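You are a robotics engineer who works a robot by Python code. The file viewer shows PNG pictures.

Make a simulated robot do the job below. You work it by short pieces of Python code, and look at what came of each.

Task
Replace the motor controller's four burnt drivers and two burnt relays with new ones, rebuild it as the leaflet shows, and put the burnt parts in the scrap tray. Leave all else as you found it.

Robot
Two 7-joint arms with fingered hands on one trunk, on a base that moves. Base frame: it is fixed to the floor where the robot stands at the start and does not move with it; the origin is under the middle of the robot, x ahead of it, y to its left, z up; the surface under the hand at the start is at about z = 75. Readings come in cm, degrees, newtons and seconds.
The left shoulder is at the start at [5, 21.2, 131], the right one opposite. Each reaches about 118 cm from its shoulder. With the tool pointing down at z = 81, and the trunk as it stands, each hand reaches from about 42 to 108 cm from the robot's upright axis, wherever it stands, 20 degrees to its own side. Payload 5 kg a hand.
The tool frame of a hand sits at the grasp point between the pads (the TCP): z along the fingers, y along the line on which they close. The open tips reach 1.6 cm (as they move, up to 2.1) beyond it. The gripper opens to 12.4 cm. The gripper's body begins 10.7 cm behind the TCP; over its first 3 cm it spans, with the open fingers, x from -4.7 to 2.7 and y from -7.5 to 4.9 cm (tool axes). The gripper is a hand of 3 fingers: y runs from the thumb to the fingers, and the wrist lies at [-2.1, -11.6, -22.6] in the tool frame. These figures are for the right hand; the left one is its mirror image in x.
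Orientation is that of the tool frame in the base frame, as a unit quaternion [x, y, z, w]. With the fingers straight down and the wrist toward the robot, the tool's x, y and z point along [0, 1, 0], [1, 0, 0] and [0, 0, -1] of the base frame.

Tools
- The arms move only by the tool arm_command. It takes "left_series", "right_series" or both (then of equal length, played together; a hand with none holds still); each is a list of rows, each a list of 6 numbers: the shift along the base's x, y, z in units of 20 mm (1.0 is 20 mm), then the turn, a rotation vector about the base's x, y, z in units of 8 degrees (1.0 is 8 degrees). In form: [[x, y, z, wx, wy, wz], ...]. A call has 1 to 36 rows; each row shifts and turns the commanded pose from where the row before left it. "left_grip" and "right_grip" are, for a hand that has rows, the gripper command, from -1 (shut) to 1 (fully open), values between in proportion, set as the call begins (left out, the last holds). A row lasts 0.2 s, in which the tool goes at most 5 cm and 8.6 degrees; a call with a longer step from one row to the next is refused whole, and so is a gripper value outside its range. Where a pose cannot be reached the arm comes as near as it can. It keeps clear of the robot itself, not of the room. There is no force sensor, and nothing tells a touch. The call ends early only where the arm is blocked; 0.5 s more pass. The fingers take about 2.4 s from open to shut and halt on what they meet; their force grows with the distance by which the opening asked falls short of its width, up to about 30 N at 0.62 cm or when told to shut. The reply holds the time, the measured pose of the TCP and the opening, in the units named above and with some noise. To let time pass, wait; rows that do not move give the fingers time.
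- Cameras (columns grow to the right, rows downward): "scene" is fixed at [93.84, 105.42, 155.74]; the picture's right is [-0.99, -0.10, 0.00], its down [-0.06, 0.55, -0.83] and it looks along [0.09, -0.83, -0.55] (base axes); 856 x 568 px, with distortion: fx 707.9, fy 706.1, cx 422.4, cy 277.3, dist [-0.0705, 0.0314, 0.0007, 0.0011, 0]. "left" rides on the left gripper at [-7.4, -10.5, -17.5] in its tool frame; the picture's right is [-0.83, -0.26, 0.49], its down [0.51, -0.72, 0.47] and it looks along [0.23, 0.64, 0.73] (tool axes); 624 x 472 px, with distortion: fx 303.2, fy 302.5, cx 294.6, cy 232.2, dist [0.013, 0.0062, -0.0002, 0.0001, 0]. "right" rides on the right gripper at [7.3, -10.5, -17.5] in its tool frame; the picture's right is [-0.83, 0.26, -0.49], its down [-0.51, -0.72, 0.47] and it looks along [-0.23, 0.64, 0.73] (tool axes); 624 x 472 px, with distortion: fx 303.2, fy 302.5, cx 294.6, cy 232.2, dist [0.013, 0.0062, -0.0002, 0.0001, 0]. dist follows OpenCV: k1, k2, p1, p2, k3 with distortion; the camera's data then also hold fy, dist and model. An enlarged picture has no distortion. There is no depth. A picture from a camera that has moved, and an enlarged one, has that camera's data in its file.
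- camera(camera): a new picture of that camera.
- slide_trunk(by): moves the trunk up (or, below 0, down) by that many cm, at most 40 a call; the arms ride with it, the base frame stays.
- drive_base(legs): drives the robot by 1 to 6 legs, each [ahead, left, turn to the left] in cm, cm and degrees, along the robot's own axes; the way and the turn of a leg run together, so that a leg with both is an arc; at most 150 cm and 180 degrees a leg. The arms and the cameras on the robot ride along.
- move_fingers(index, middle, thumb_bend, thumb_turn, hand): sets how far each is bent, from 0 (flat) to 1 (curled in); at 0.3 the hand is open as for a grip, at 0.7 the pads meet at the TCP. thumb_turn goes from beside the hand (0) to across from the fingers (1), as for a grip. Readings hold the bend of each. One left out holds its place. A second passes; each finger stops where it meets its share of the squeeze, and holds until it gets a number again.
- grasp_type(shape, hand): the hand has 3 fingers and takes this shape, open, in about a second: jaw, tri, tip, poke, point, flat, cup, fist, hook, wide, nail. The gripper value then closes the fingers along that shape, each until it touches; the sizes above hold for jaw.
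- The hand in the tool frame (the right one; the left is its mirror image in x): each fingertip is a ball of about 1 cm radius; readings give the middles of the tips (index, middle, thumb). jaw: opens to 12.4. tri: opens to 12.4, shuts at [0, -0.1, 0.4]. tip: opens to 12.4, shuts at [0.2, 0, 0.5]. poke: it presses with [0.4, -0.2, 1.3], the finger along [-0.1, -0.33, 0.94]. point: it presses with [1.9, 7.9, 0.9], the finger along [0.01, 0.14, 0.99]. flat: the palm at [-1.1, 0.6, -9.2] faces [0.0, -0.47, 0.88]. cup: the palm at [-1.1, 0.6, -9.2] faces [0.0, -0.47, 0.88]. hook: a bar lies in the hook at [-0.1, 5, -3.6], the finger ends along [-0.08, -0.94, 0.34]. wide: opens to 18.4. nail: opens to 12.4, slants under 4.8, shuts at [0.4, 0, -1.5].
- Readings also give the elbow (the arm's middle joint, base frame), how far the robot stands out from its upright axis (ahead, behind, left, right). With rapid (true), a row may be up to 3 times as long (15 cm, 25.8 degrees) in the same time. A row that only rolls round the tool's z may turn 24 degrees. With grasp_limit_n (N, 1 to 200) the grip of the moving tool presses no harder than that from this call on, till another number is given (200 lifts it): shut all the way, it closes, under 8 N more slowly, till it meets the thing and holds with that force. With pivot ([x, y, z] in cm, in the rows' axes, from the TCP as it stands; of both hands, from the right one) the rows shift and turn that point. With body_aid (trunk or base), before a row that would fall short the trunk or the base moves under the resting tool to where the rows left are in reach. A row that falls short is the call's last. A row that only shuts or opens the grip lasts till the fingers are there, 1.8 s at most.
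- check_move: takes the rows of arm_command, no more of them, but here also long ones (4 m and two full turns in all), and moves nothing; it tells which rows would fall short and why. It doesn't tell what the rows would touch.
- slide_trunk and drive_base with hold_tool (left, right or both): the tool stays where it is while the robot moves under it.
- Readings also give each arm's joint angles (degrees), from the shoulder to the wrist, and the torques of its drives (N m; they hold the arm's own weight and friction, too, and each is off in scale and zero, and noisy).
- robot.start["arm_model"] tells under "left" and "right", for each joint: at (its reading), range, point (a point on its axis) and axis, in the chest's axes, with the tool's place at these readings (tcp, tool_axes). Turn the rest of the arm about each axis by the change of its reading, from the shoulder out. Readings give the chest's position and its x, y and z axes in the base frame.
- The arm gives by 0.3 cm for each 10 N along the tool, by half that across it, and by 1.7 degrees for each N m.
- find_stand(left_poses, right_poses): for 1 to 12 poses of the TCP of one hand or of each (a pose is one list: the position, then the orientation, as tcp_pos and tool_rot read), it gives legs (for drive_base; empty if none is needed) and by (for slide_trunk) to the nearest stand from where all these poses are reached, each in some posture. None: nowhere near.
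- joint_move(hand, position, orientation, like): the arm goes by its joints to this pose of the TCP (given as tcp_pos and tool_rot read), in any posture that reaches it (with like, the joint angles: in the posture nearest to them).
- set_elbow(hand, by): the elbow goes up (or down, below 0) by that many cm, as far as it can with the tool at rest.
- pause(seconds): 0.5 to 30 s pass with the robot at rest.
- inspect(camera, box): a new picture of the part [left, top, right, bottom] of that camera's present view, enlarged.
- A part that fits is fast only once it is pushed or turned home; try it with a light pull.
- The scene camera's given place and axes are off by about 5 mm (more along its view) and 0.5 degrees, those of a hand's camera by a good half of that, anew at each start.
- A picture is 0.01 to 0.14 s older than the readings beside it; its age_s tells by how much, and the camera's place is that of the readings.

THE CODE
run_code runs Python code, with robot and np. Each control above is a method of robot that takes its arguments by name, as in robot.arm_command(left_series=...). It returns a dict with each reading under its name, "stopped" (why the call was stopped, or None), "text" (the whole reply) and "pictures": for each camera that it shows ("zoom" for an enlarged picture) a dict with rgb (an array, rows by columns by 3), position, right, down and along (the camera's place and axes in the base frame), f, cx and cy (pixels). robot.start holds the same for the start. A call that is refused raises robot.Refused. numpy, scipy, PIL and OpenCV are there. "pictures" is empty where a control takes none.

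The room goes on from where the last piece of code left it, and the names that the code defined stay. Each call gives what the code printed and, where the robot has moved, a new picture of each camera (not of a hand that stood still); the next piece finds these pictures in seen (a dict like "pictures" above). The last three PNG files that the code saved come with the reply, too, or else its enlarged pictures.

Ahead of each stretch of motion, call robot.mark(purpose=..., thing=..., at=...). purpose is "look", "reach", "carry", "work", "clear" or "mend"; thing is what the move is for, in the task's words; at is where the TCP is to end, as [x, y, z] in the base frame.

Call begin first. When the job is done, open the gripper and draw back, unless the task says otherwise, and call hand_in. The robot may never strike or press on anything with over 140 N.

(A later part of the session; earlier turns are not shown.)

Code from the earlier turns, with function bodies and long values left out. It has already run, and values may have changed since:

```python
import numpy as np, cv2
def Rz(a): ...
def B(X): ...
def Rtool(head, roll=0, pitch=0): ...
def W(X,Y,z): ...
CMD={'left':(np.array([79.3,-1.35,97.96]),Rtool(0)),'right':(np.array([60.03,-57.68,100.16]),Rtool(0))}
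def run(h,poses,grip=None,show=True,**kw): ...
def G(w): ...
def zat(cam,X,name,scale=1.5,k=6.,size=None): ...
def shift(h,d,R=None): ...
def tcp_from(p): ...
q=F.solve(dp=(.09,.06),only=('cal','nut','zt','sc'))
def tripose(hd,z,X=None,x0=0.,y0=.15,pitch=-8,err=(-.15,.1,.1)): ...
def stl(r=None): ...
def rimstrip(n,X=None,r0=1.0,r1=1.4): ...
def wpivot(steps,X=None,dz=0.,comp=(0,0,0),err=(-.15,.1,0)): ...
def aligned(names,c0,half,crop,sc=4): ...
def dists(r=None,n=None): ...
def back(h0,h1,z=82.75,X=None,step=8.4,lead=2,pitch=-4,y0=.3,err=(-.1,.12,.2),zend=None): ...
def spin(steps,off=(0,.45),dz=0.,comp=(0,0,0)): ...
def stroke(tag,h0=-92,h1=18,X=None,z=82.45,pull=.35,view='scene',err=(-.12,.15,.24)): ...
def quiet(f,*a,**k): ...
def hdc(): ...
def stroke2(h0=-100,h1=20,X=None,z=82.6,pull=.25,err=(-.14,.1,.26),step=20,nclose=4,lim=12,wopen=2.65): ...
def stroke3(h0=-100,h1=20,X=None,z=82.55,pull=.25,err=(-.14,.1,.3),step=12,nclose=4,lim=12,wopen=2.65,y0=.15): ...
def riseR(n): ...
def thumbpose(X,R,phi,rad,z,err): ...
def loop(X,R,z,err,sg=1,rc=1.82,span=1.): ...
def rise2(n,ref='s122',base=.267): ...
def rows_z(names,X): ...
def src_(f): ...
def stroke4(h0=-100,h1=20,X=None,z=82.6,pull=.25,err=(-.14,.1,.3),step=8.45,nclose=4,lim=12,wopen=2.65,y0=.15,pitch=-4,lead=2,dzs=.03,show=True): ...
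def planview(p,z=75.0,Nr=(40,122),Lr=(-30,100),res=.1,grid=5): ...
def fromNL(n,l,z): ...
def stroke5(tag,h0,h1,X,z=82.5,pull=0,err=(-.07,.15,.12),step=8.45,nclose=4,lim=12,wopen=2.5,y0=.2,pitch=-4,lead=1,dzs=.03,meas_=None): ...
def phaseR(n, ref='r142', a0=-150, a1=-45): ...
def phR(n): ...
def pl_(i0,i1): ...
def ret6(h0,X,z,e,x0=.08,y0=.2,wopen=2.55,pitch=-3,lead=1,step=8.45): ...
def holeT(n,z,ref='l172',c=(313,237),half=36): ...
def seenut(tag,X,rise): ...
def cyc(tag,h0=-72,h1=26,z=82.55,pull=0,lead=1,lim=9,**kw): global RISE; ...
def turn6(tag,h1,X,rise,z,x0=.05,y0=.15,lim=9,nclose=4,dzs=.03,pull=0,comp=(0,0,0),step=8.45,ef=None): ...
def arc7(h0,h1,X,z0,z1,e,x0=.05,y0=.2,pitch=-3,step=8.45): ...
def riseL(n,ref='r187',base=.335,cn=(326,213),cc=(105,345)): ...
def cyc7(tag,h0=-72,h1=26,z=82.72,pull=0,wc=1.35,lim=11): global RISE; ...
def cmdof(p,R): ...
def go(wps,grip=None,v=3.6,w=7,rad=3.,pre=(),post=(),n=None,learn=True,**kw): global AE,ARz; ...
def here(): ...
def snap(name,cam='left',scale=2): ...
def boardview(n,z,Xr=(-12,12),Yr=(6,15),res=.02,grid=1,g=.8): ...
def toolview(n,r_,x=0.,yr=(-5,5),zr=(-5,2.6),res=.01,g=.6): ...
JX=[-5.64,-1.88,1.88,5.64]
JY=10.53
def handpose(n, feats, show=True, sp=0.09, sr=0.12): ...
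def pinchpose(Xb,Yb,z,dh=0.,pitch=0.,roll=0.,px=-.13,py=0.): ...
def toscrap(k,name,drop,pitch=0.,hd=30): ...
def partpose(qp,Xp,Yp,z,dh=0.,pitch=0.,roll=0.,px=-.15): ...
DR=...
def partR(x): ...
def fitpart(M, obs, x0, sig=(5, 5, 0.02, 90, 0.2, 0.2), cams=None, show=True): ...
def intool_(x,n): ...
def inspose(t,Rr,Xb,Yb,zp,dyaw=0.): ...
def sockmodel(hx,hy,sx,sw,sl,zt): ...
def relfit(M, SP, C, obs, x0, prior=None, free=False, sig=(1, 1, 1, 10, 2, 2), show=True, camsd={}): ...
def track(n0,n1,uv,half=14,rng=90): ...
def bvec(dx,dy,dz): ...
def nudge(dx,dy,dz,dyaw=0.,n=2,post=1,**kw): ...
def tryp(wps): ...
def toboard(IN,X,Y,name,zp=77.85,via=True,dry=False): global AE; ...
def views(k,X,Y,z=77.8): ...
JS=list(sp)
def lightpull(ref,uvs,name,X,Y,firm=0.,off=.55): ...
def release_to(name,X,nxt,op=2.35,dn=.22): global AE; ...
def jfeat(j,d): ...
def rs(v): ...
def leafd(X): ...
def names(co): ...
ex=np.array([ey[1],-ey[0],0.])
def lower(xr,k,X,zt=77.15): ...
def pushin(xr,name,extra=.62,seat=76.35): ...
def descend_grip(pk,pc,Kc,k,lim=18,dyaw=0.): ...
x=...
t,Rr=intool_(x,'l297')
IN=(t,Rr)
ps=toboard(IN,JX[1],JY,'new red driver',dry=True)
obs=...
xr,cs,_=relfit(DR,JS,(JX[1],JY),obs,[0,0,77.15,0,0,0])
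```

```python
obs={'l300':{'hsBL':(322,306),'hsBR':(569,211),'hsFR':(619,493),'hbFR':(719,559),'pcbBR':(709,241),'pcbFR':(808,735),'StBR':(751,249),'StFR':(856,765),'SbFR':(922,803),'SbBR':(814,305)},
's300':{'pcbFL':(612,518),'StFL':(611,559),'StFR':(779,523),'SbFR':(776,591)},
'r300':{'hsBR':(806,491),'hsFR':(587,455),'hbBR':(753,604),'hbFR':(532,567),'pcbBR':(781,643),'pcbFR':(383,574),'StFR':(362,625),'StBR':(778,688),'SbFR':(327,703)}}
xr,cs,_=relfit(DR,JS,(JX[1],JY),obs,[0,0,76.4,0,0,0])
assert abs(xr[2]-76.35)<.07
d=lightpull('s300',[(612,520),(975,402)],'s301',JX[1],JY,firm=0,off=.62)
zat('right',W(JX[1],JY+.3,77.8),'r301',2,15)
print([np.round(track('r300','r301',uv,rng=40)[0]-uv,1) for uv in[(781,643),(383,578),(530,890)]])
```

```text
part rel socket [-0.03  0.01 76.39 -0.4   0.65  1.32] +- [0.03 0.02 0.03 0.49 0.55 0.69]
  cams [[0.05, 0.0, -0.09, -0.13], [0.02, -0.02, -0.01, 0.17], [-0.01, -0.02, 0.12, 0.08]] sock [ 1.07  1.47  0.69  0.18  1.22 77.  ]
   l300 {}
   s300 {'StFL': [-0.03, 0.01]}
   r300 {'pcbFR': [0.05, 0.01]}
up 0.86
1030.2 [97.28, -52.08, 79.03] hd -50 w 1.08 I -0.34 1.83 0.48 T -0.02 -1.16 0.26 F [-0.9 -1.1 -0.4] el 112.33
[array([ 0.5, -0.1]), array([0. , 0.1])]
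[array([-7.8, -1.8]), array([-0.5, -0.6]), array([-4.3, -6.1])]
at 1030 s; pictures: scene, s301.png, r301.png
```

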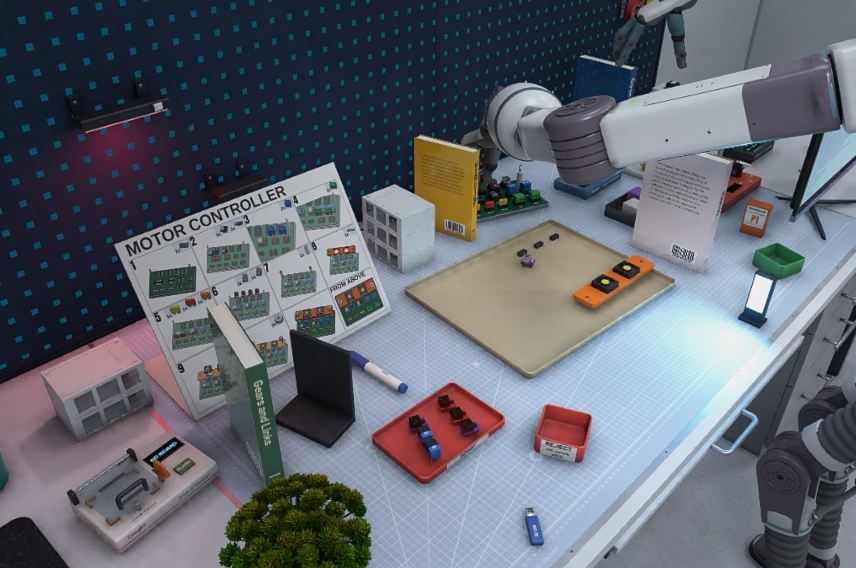

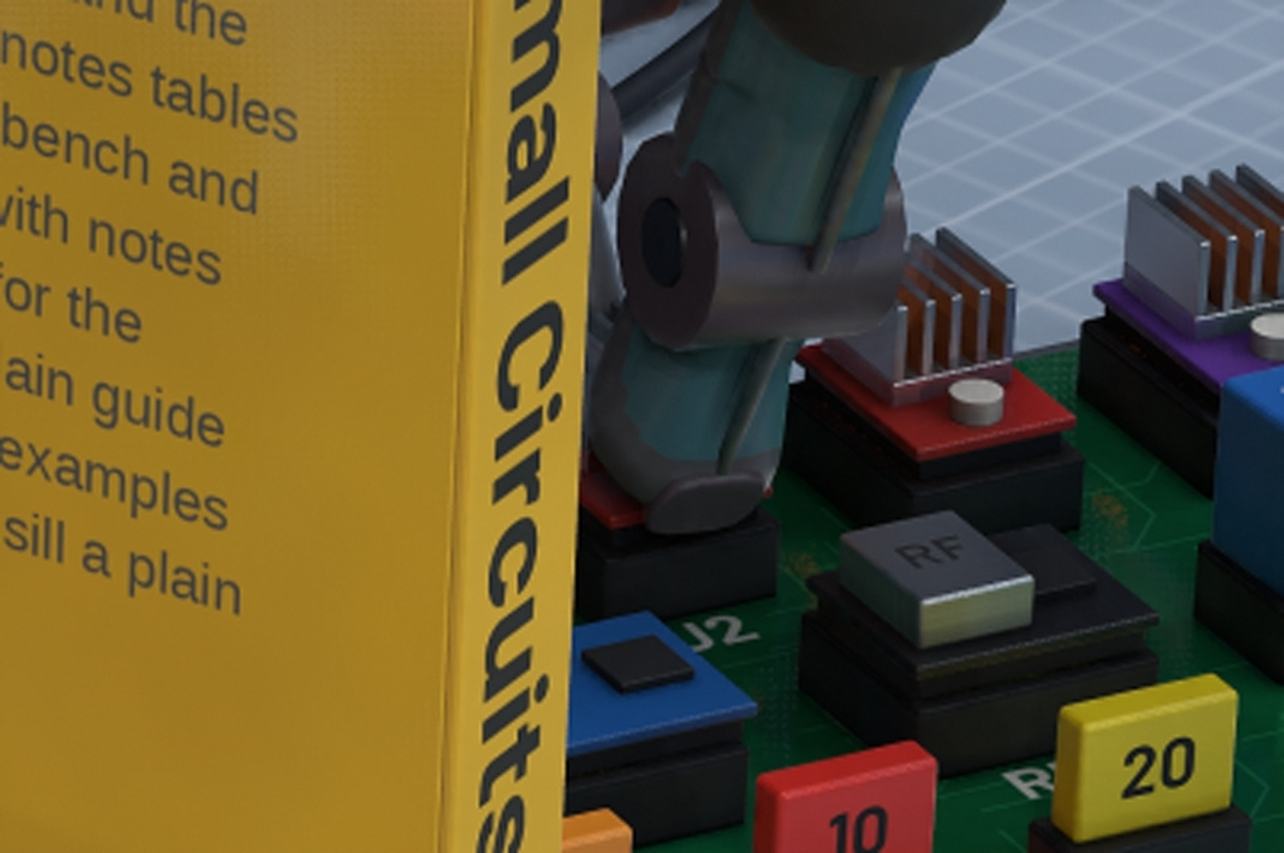

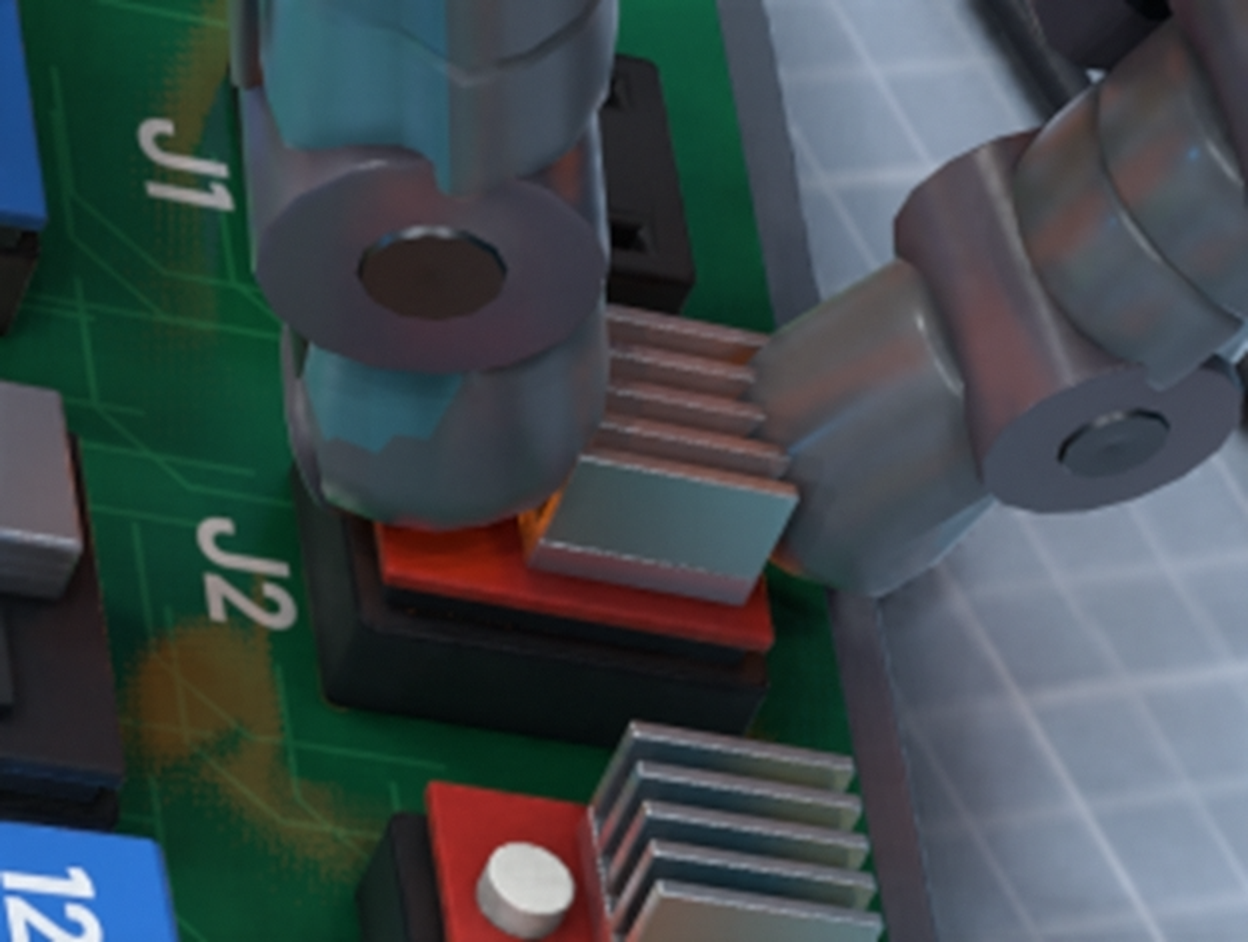

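```python
r=nudge(0,0,.11,n=1,post=0); zat('scene',W(JX[1],JY,77.8),'s302',1.5,22)
d=np.round(track('s300','s302',(612,520),rng=12)[0]-(612,520),1); print(d); assert abs(d[1])<2.5
p0,R0=here()
robot.mark(purpose='clear',thing='new red driver',at=list(np.round(p0+[0,0,5],1)))
r=quiet(run,'left',[shift('left',bvec(0,.15,-.15))]*3,grip=G(2.55),show=False); stl()
AE=np.array([.05,.25,-.48]); p0,R0=here()
pk,Rk=partpose(q['P2'],0,.43,77.9,8,0,0,px=-.1)
robot.mark(purpose='reach',thing='new purple driver',at=list(np.round(pk,1)))
r=go([(p0+[0,0,5.5],R0),(fromNL(86,28,86),Rtool(-30)),(pk+[0,0,5.5],Rk),(pk+[0,0,2.0],Rk)],v=4.2,rad=3.5)
Kc=np.array([*q['P2'][:2],76.5]); zat('scene',W(JX[2]+1,JY-1,78.5),'s303b',1.,12); zat('left',Kc,'l303',1.5,6); zat('scene',Kc,'s303',1.,14)
```

```text
1030.5 [97.27, -52.09, 79.04] hd -50 w 1.08 I -0.34 1.83 0.48 T -0.02 -1.16 0.26 F [-1.2 -2.2 -2.3] el 112.33
[ 0.5 -0.1]
1031.6 [97.33, -52.22, 79.13] hd -50 w 2.69 I -0.16 2.57 0.5 T 0.02 -1.99 0.31 F [0.  1.2 1.1] el 112.31
rows 12 clear (np.float64(4.4), 'wall') row 0 q [ 71.  54. -79. 114.  24. -85. 100.]
   err [-0.13  0.38 -0.56] [0.17 0.15 0.38]
1034.5 [86.22, -21.23, 79.82] hd -6 w 2.53 I -0.18 2.3 0.45 T 0.03 -2.37 0.37 F [0.9 1.3 1.5] el 112.17
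at 1034 s; pictures: scene, left, s303b.png, l303.png, s303.png
```

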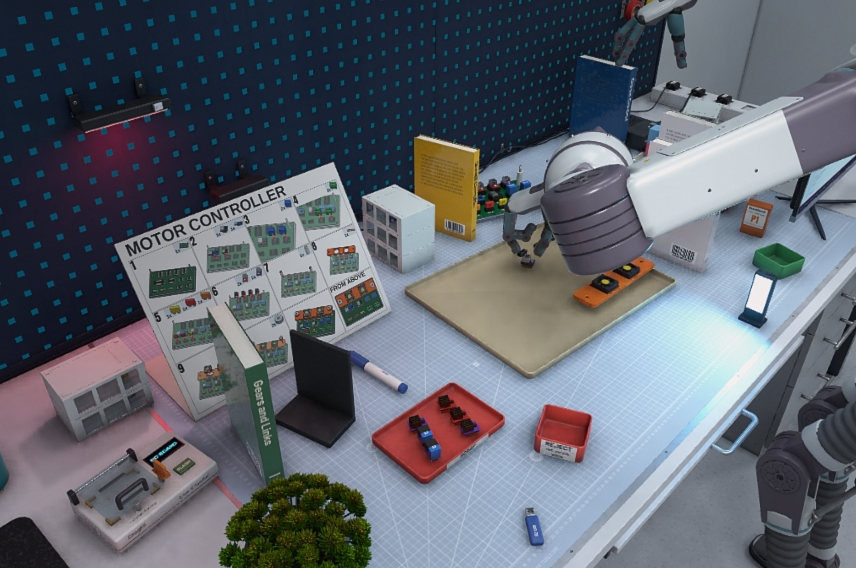

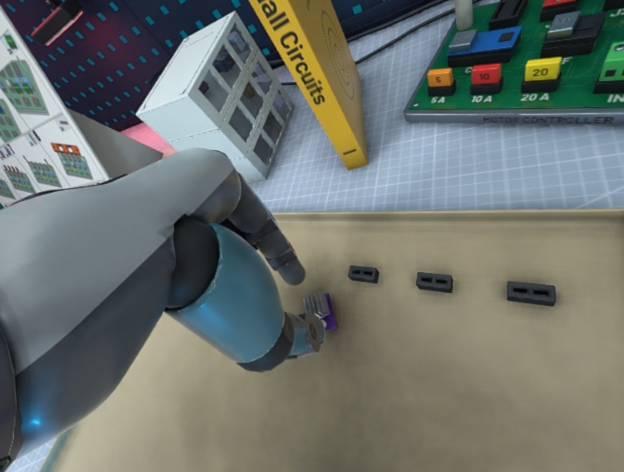

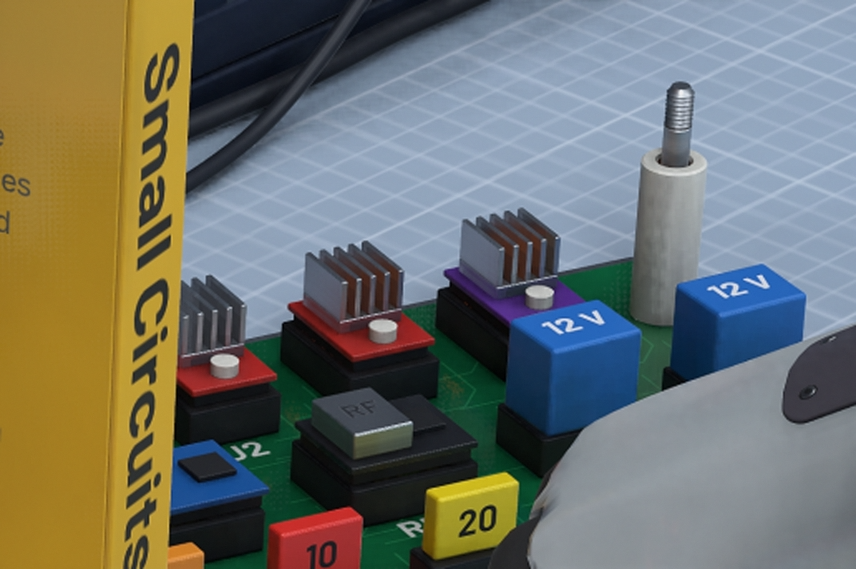

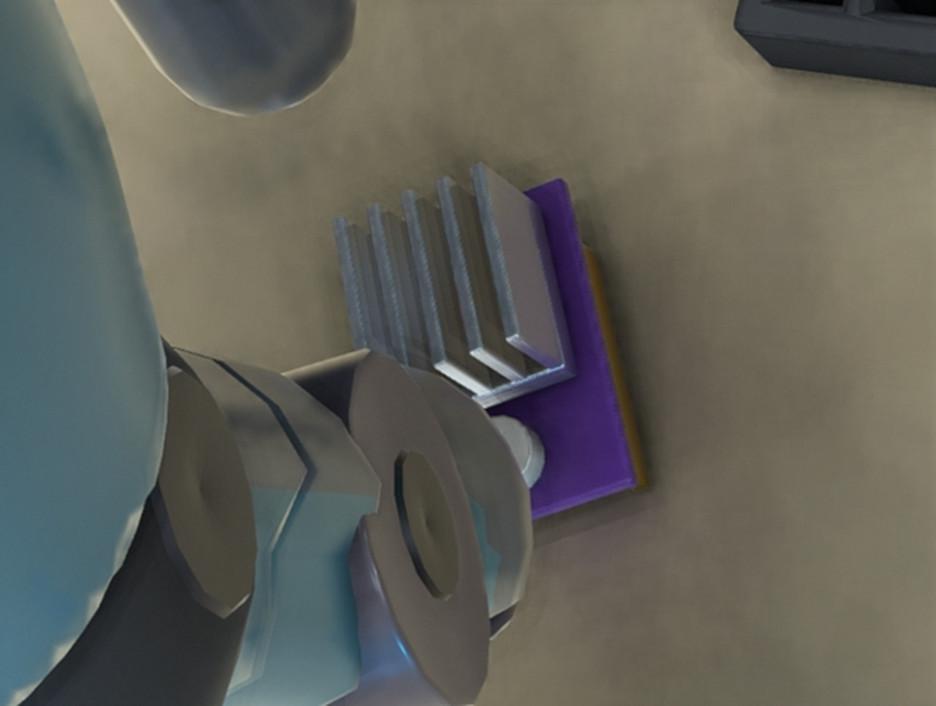

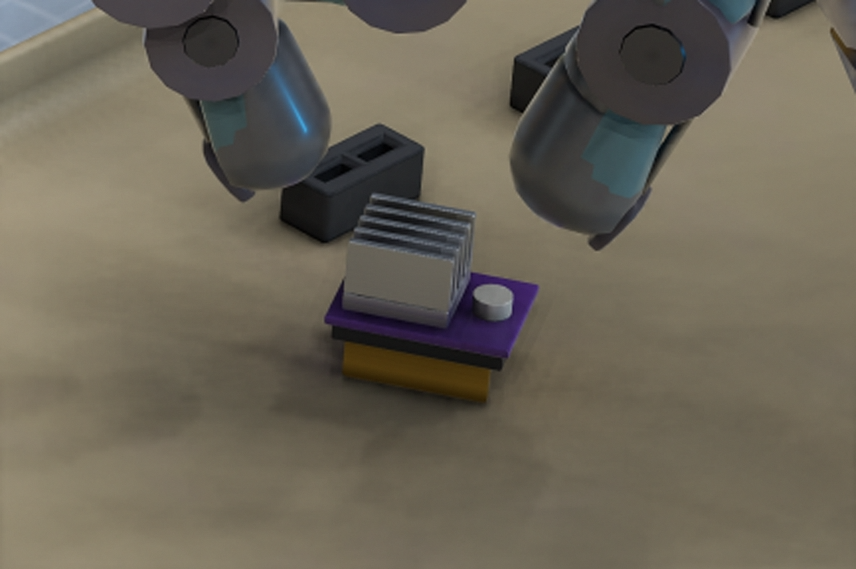

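```python
x=fitpart(DR,{'l303':{'hsBL':(333,220),'hsBR':(483,162),'hsFR':(519,336),'hbFR':(576,373),'pcbBR':(563,178),'pcbFR':(635,482),'pBR':(593,250),'pFR':(649,485)},
 's303':{'hsBL':(348,243),'hsFL':(453,261),'hsBR':(373,193),'hsFR':(475,211),'pcbBL':(325,316),'pcbFL':(509,348),'pcbFR':(539,284),'pBL':(343,378),'pFL':(486,403),'trim':(493,294)}},[*q['P2'][:2],75.14,q['P2'][2],0,0])
t,Rr=intool_(x,'l303'); pc,Rc_=tcp_from('l303')
pk,Rk=partpose(np.array([x[0],x[1],x[3]]),0,.43,77.93,8,0,0,px=-.1); print(pk,pk-pc,pk-here()[0])
assert np.abs((pk-pc)[:2]).max()<.45
descend_grip(pk,pc,Kc,304,20)
```

```text
part [  85.95  -21.48   75.14 -104.01   -0.13    0.05] +- [0.01 0.01 0.02 0.31 0.17 0.18] off [ 0.   -0.   -0.01  0.06] res [[0.01, -0.01, -0.03, 0.0, -0.02, -0.01, 0.04, 0.02, -0.02, -0.01, -0.01, -0.01, 0.01, 0.02, 0.02, -0.0], [0.01, -0.04, 0.0, -0.02, -0.02, 0.0, 0.0, 0.01, -0.0, 0.03, 0.0, 0.07, -0.01, 0.03, -0.01, -0.06, 0.01, -0.03, 0.0, 0.0]]
  in tool: pins [-0.18 -0.26  4.77]  at 2.2 up [-0.18 -0.26  2.57]  yaw -7.6  up axis [-0.     0.001 -1.   ]
[ 86.373 -21.481  77.93 ] [ 0.144 -0.147 -1.983] [ 0.099 -0.213 -1.914]
1035.4 [86.55, -21.48, 77.92] hd -6 w 2.53 I -0.18 2.3 0.45 T 0.03 -2.37 0.37 F [0.4 0.8 1.3] el 111.07
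1037.1 [86.56, -21.47, 77.93] hd -6 w 1.02 I -0.31 1.45 0.48 T 0.04 -1.47 0.35 F [0.6 0.3 0.5] el 111.23
at 1037 s; pictures: scene, left, l304a.png, l304.png, s304.png
```

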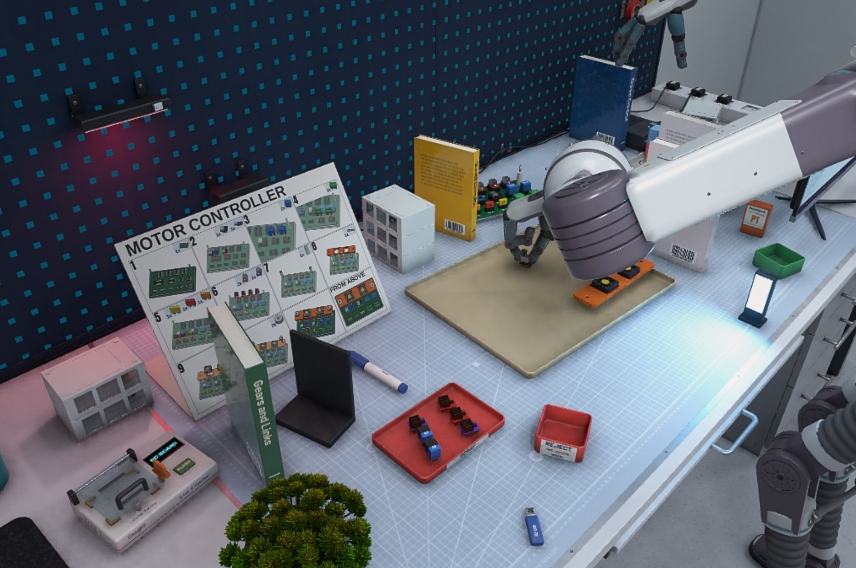

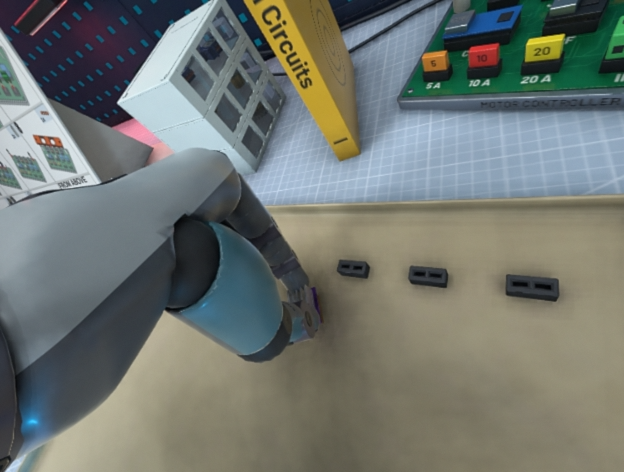

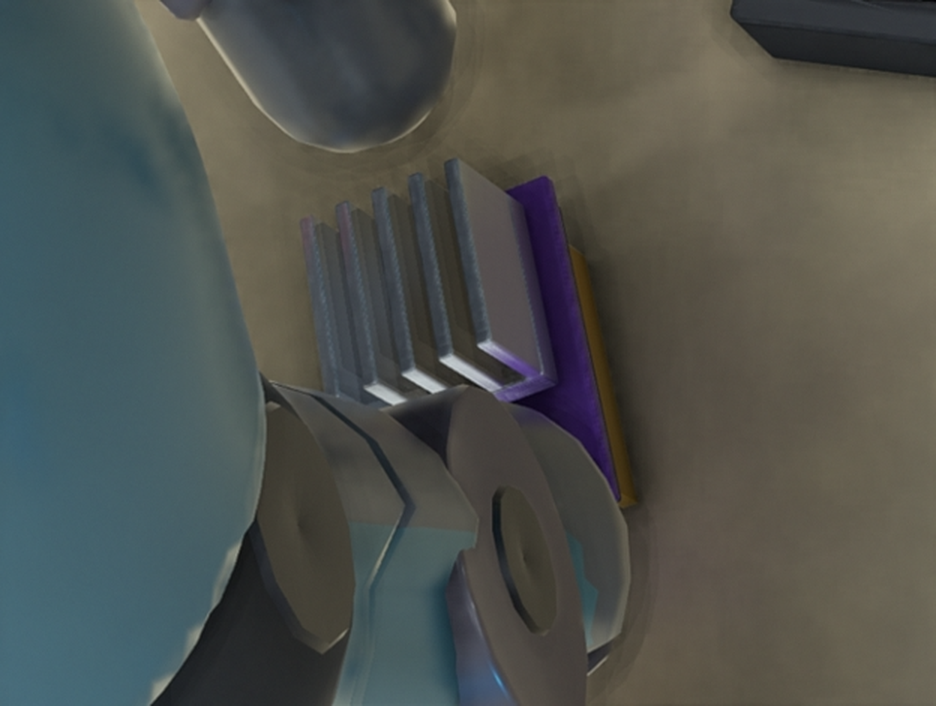

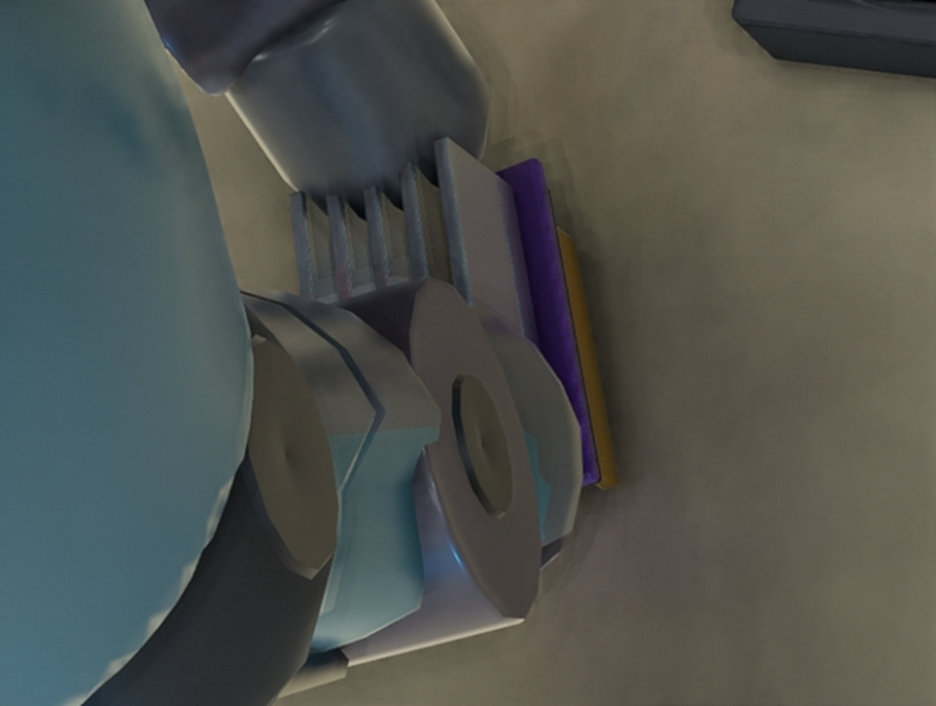

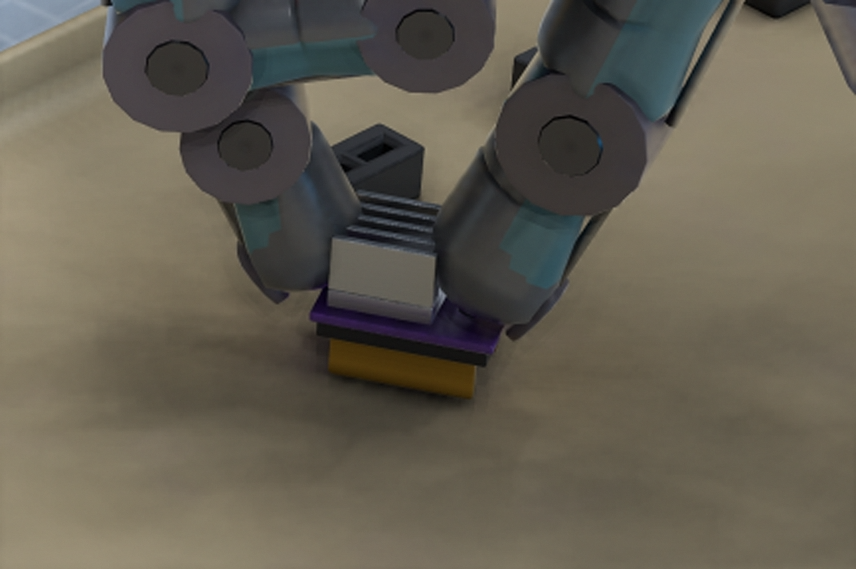

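```python
x=fitpart(DR,{'l304':{'hsBL':(291,194),'hsBR':(447,137),'pcbBR':(537,157),'pcbFR':(598,479),'pBR':(572,236),'pFR':(617,485)},
 's304':{'hsBL':(332,238),'hsFL':(436,257),'pcbBL':(310,311),'pcbFL':(492,347),'pBL':(328,373),'pFL':(471,399),'hbBL':(327,304),'hbFL':(431,323)}},[*q['P2'][:2],75.14,q['P2'][2],0,0],sig=(5,5,.03,90,2,2))
t,Rr=intool_(x,'l304'); IN=(t,Rr)
p0,R0=here(); pk,Rk=inspose(*IN,JX[0]+.1,JY-.05,77.85); print(B(pk))
robot.mark(purpose='carry',thing='new purple driver',at=list(np.round(pk,1)))
dAE=np.array([.08,.22,-.52])-AE
wps=[(p0+[0,0,5],R0),(fromNL(87,29,86),Rtool(-32)),(pk-dAE+[0,0,6]+.5*ex,Rk),(pk-dAE+[0,0,3.5],Rk),(pk-dAE,Rk)]
ps=go(wps,v=4,rad=3.5,post=1,dry=True); print([np.round(B(p+AE),1).tolist() for p,R in ps[-7:]])
r=go(wps,v=4,rad=3.5,post=1)
def views2(k,X,Y,z=77.8):
    zat('left',W(X+.4,Y+.1,z),'l%d'%k,2,7); zat('right',W(X,Y+.3,z),'r%d'%k,2,15)
views2(305,JX[0],JY)
```

```text
part [  86.2   -21.21   75.16 -105.36   -0.57    0.88] +- [0.02 0.02 0.03 0.41 0.34 0.59] off [-0.   -0.    0.03 -0.1 ] res [[0.02, 0.0, -0.01, 0.0, -0.0, 0.01, -0.02, -0.02, 0.01, 0.03, 0.02, -0.01], [0.02, -0.05, 0.01, -0.03, -0.02, 0.03, 0.01, 0.02, -0.01, -0.05, -0.0, -0.02, 0.0, 0.05, -0.01, 0.06]]
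  in tool: pins [ 0.18 -0.23  2.88]  at 2.2 up [ 0.15 -0.21  0.68]  yaw -9.0  up axis [-0.014  0.008 -1.   ]
[-5.433 10.705 80.737]
rows 14 clear (np.float64(3.3), 'wall') row 11 q [ 86.  27. -80.  61.  51. -46.  36.]
[[-2.9, -0.6, 86.4], [-3.6, 3.4, 86.5], [-4.3, 7.3, 86.6], [-5.1, 10.5, 85.5], [-5.4, 10.5, 82.3], [-5.4, 10.5, 80.7], [-5.4, 10.5, 80.7]]
rows 14 clear (np.float64(3.3), 'wall') row 11 q [ 86.  27. -80.  61.  51. -46.  36.]
   err [ 0.02  0.27 -0.45] [0.23 0.16 0.05]
1040.4 [100.35, -50.45, 80.81] hd -50 w 1.02 I -0.31 1.45 0.48 T 0.04 -1.5 0.38 F [0.1 0.3 0.4] el 112.98
at 1040 s; pictures: scene, left, l305.png, r305.png
```

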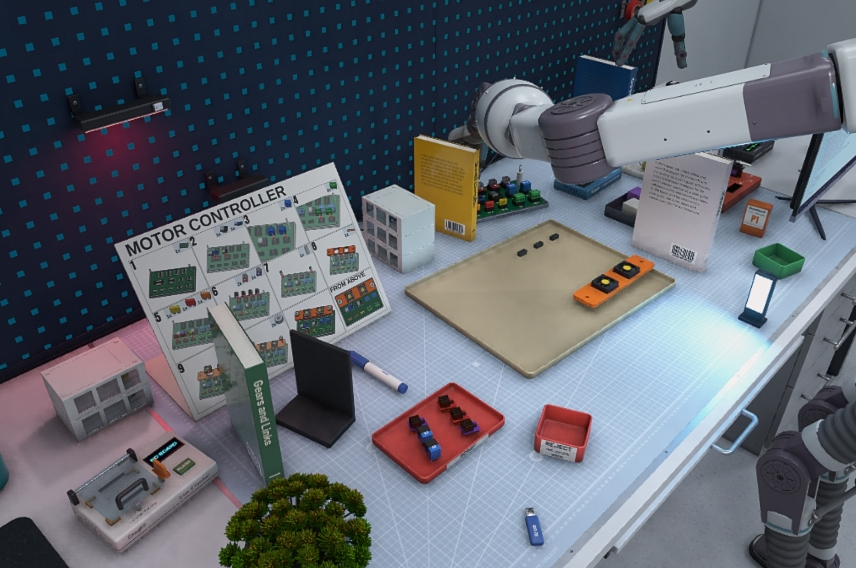

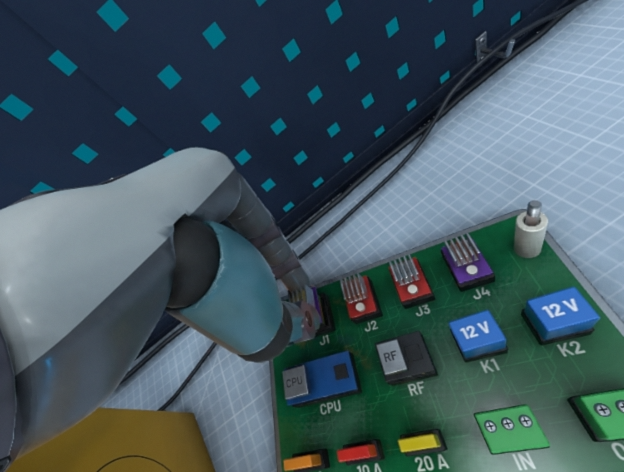

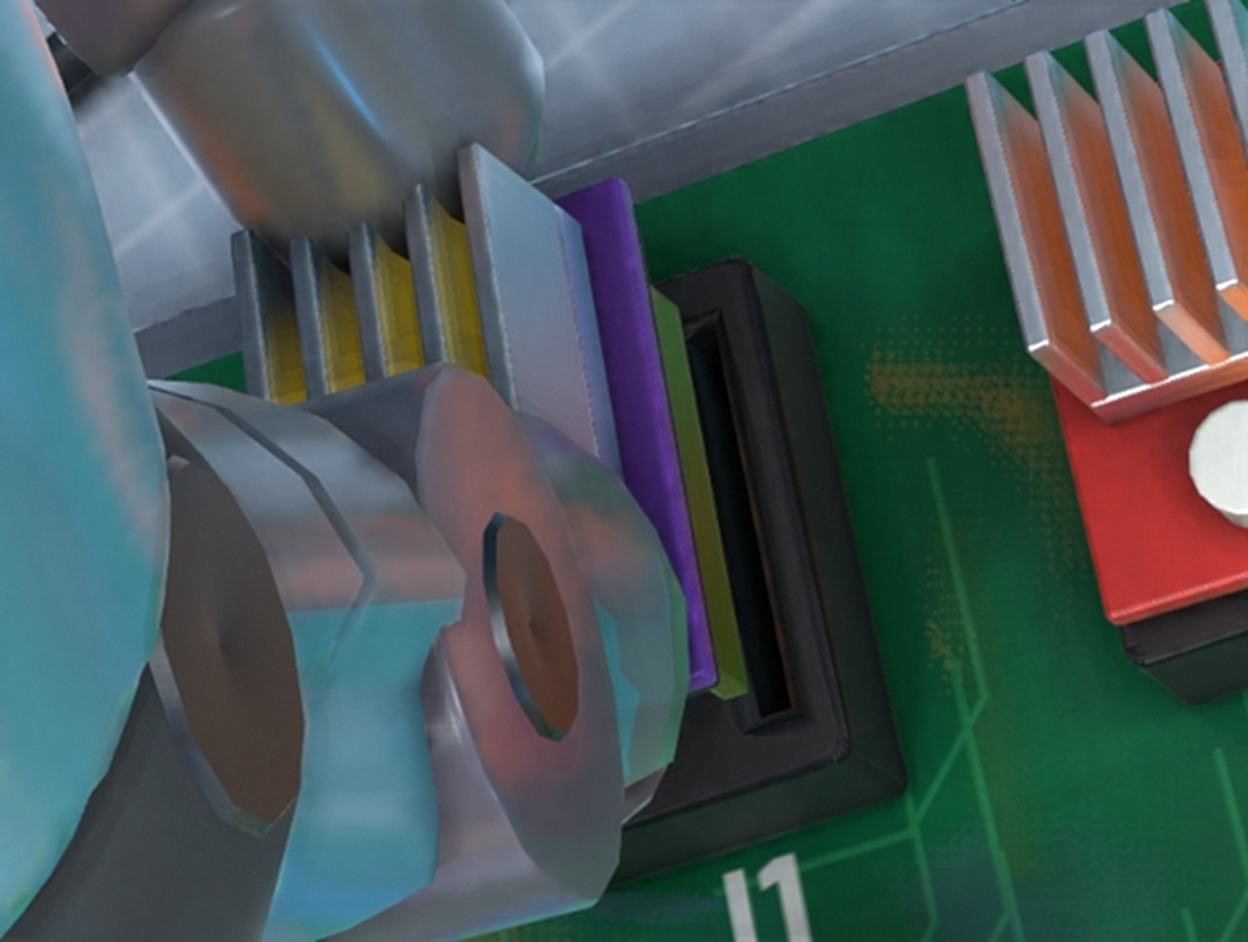

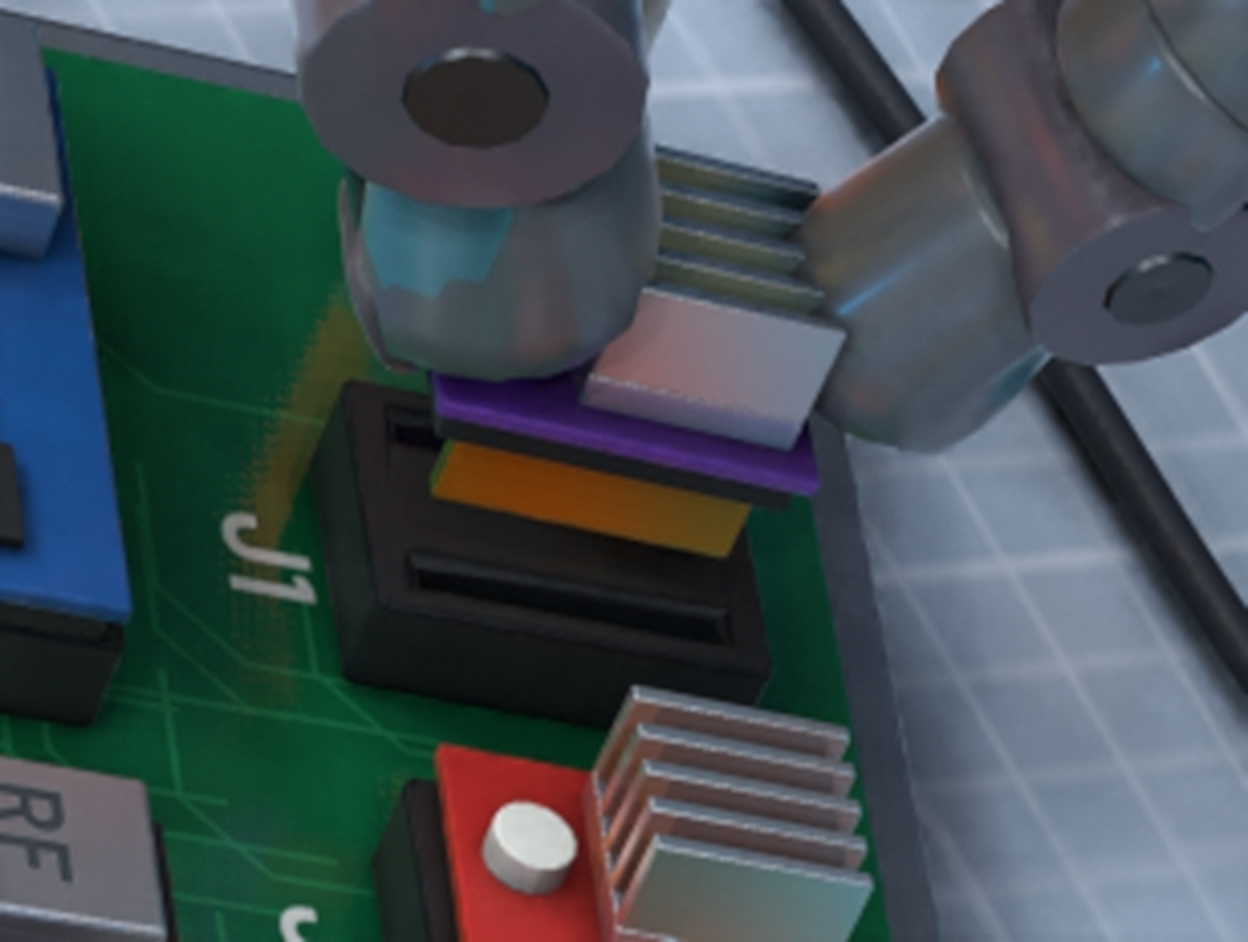

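```python
obs={'l305':{'hsBL':(230,234),'hsBR':(477,141),'pcbBR':(622,175),'pcbFR':(718,678),'pBR':(677,305),'pFR':(748,692),'StBR':(745,256),'StFR':(845,751),'SbFR':(908,789),'SbBR':(807,313),'oBR':(722,308),'oFR':(807,719),'iFR':(746,735)},
'r305':{'hsBR':(847,331),'hsBL':(819,186),'hsFR':(643,292),'hbBR':(792,450),'hbFR':(582,403),'pcbBR':(818,487),'pcbFR':(438,408),'pFR':(433,497),'pBR':(725,560),'StFR':(377,603),'StBR':(771,663),'SbFR':(345,679),'StFL':(345,380),'oFR':(411,587),'oBR':(733,646),'iFR':(408,548),'iBR':(730,607)}}
xr,cs,_=relfit(DR,JS,(JX[0],JY),obs,[0,0,77.9,0,0,0],sig=(1,1,.08,10,2,2))
assert np.abs(xr[:2]).max()<.6 and abs(xr[3])<7
a=np.radians(-xr[3]); r=nudge(-xr[0]-a*.25,-xr[1]*.7+.03,77.17-xr[2],-xr[3]); views2(306,JX[0],JY)
```

```text
part rel socket [ 0.2  -0.28 78.    0.15 -1.19 -0.03] +- [0.02 0.02 0.03 0.44 0.41 0.5 ]
  cams [[0.02, 0.03, -0.0, 0.04], [0.05, -0.0, 0.06, 0.37]] sock [ 1.07  1.47  0.69  0.18  1.22 77.  ]
   l305 {'hsBL': [0.03, -0.01], 'pcbFR': [-0.03, -0.01], 'SbBR': [-0.02, -0.05]}
   r305 {'hsFR': [-0.05, -0.04], 'hbBR': [-0.03, 0.04], 'hbFR': [-0.03, 0.06], 'pcbFR': [0.05, 0.0], 'pBR': [0.02, -0.04], 'StFR': [0.03, -0.02], 'StBR': [-0.0, 0.07]}
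1041.1 [100.63, -50.53, 79.89] hd -50 w 1.03 I -0.31 1.45 0.48 T -0.24 -1.42 0.29 F [ 0.1  0.1 -0.5] el 112.91
at 1041 s; pictures: scene, left, l306.png, r306.png
```

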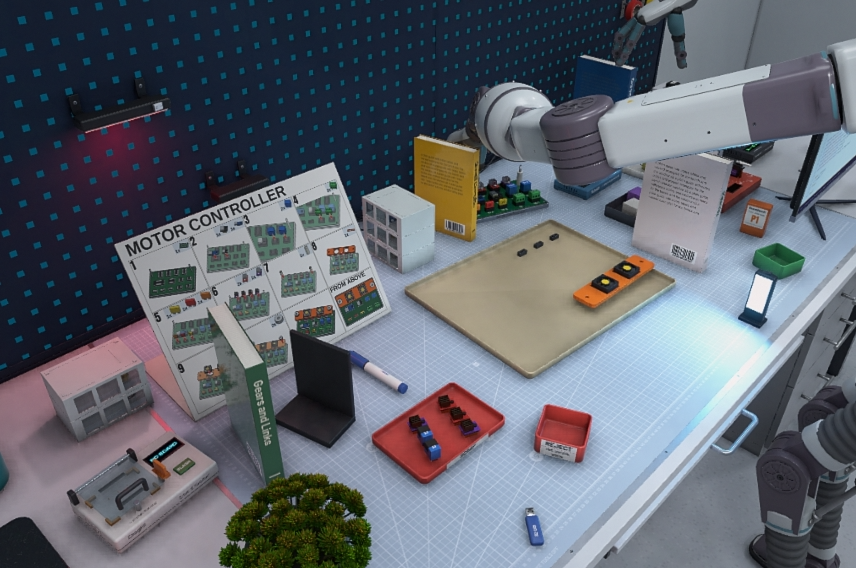

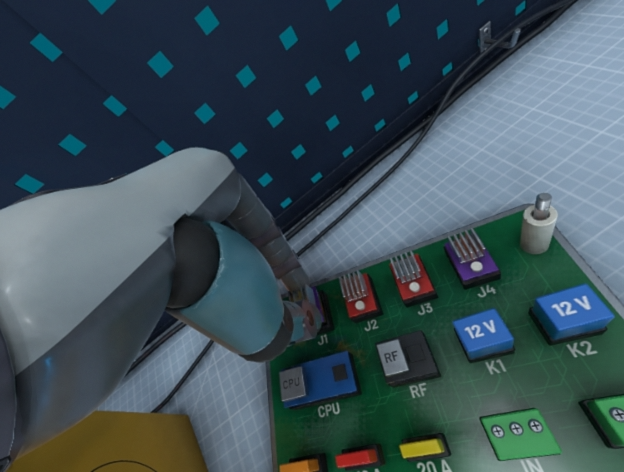

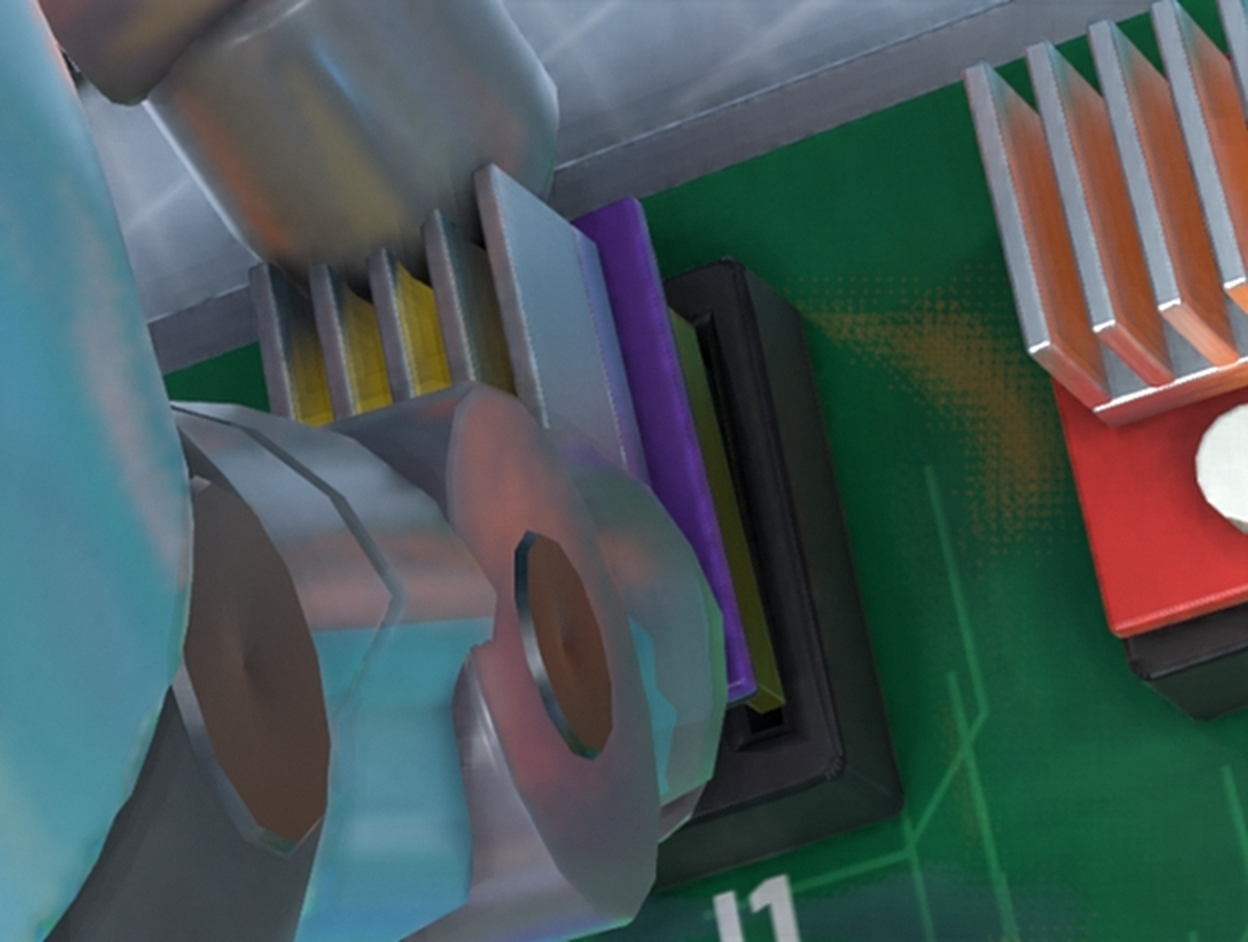

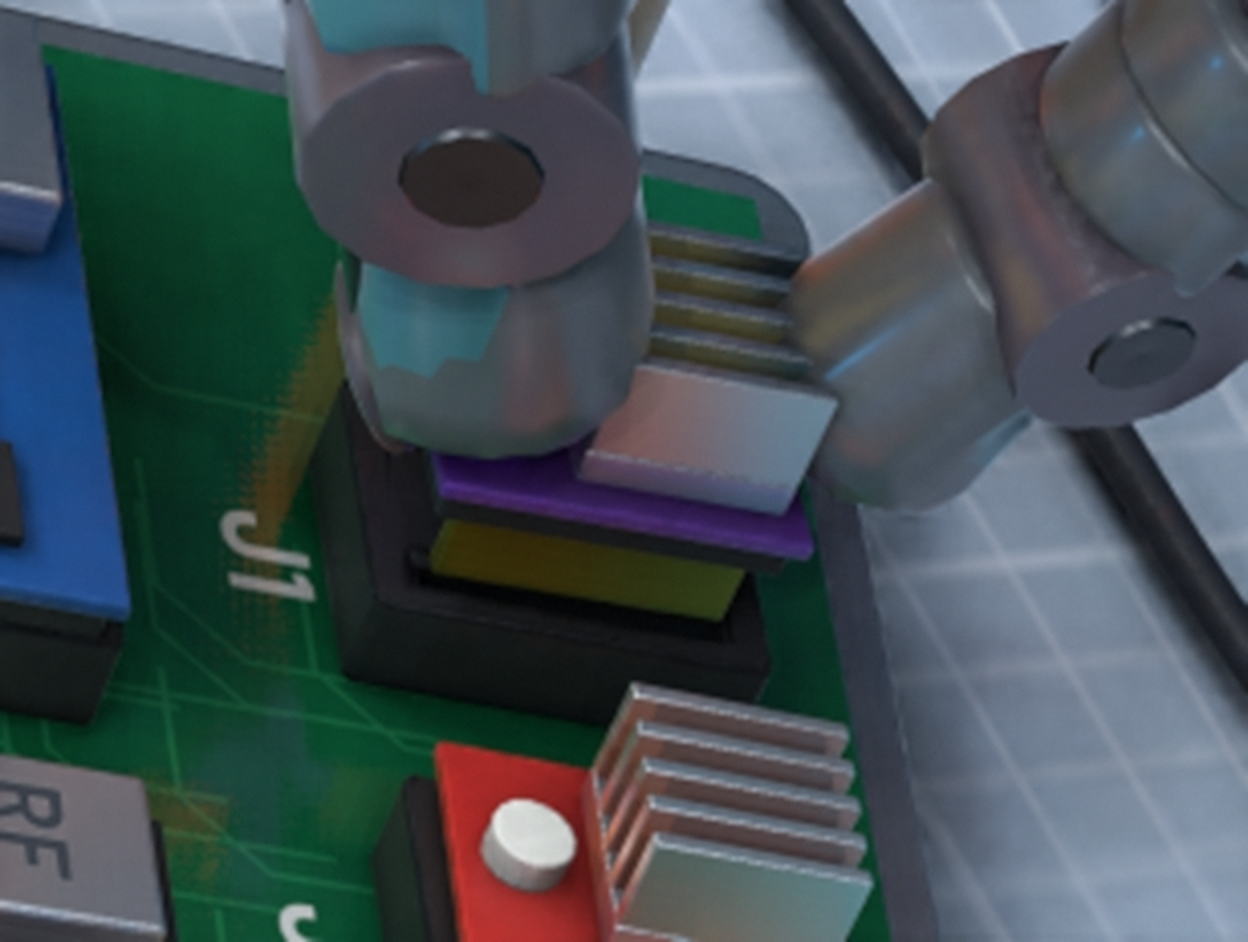

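```python
obs={'l306':{'hsBL':(248,269),'hsBR':(495,163),'pcbBR':(638,195),'pcbFR':(755,689),'pBR':(693,325),'pFR':(784,704),'StBR':(735,256),'StFR':(839,769),'SbFR':(905,808),'SbBR':(800,313),'oBR':(712,311),'oFR':(802,735),'iFR':(738,752)},
'r306':{'hsBR':(838,400),'hsFR':(637,366),'hbBR':(784,515),'hbFR':(577,476),'pcbBR':(812,550),'pcbFR':(441,485),'pFR':(432,573),'pBR':(722,622),'StFR':(376,601),'StBR':(770,661),'SbFR':(344,677),'oFR':(410,585),'oBR':(732,644),'iFR':(407,546)}}
xr,cs,_=relfit(DR,JS,(JX[0],JY),obs,[0,0,77.17,0,0,0],sig=(1,1,.08,10,2,2))
```

```text
part rel socket [ 0.09 -0.05 77.18  2.61 -0.98  0.  ] +- [0.02 0.02 0.03 0.47 0.42 0.51]
  cams [[0.01, 0.08, 0.03, 0.16], [0.02, 0.01, 0.07, 0.42]] sock [ 1.07  1.47  0.69  0.18  1.22 77.  ]
   l306 {'hsBL': [0.04, -0.02]}
   r306 {'hsFR': [-0.05, -0.03], 'hbFR': [-0.03, 0.05], 'pBR': [-0.0, -0.04], 'StBR': [-0.0, 0.06]}
at 1041 s; pictures: none, as the robot has not moved
```

```python
robot.mark(purpose='work',thing='new purple driver',at=list(np.round(here()[0]+[0,0,-.83],1)))
p,R=CMD['left']; R=Rz(-2.6)@R
r=quiet(run,'left',[(p+bvec(-.065,.025,-z),R) for z in(.04,.18,.42)],show=False); stl(); views2(307,JX[0],JY)
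```

```text
1042.0 [100.7, -50.6, 79.69] hd -53 w 1.03 I -0.31 1.45 0.48 T -0.24 -1.42 0.29 F [-0.7  0.2  2.8] el 113.19
at 1042 s; pictures: scene, l307.png, r307.png
```

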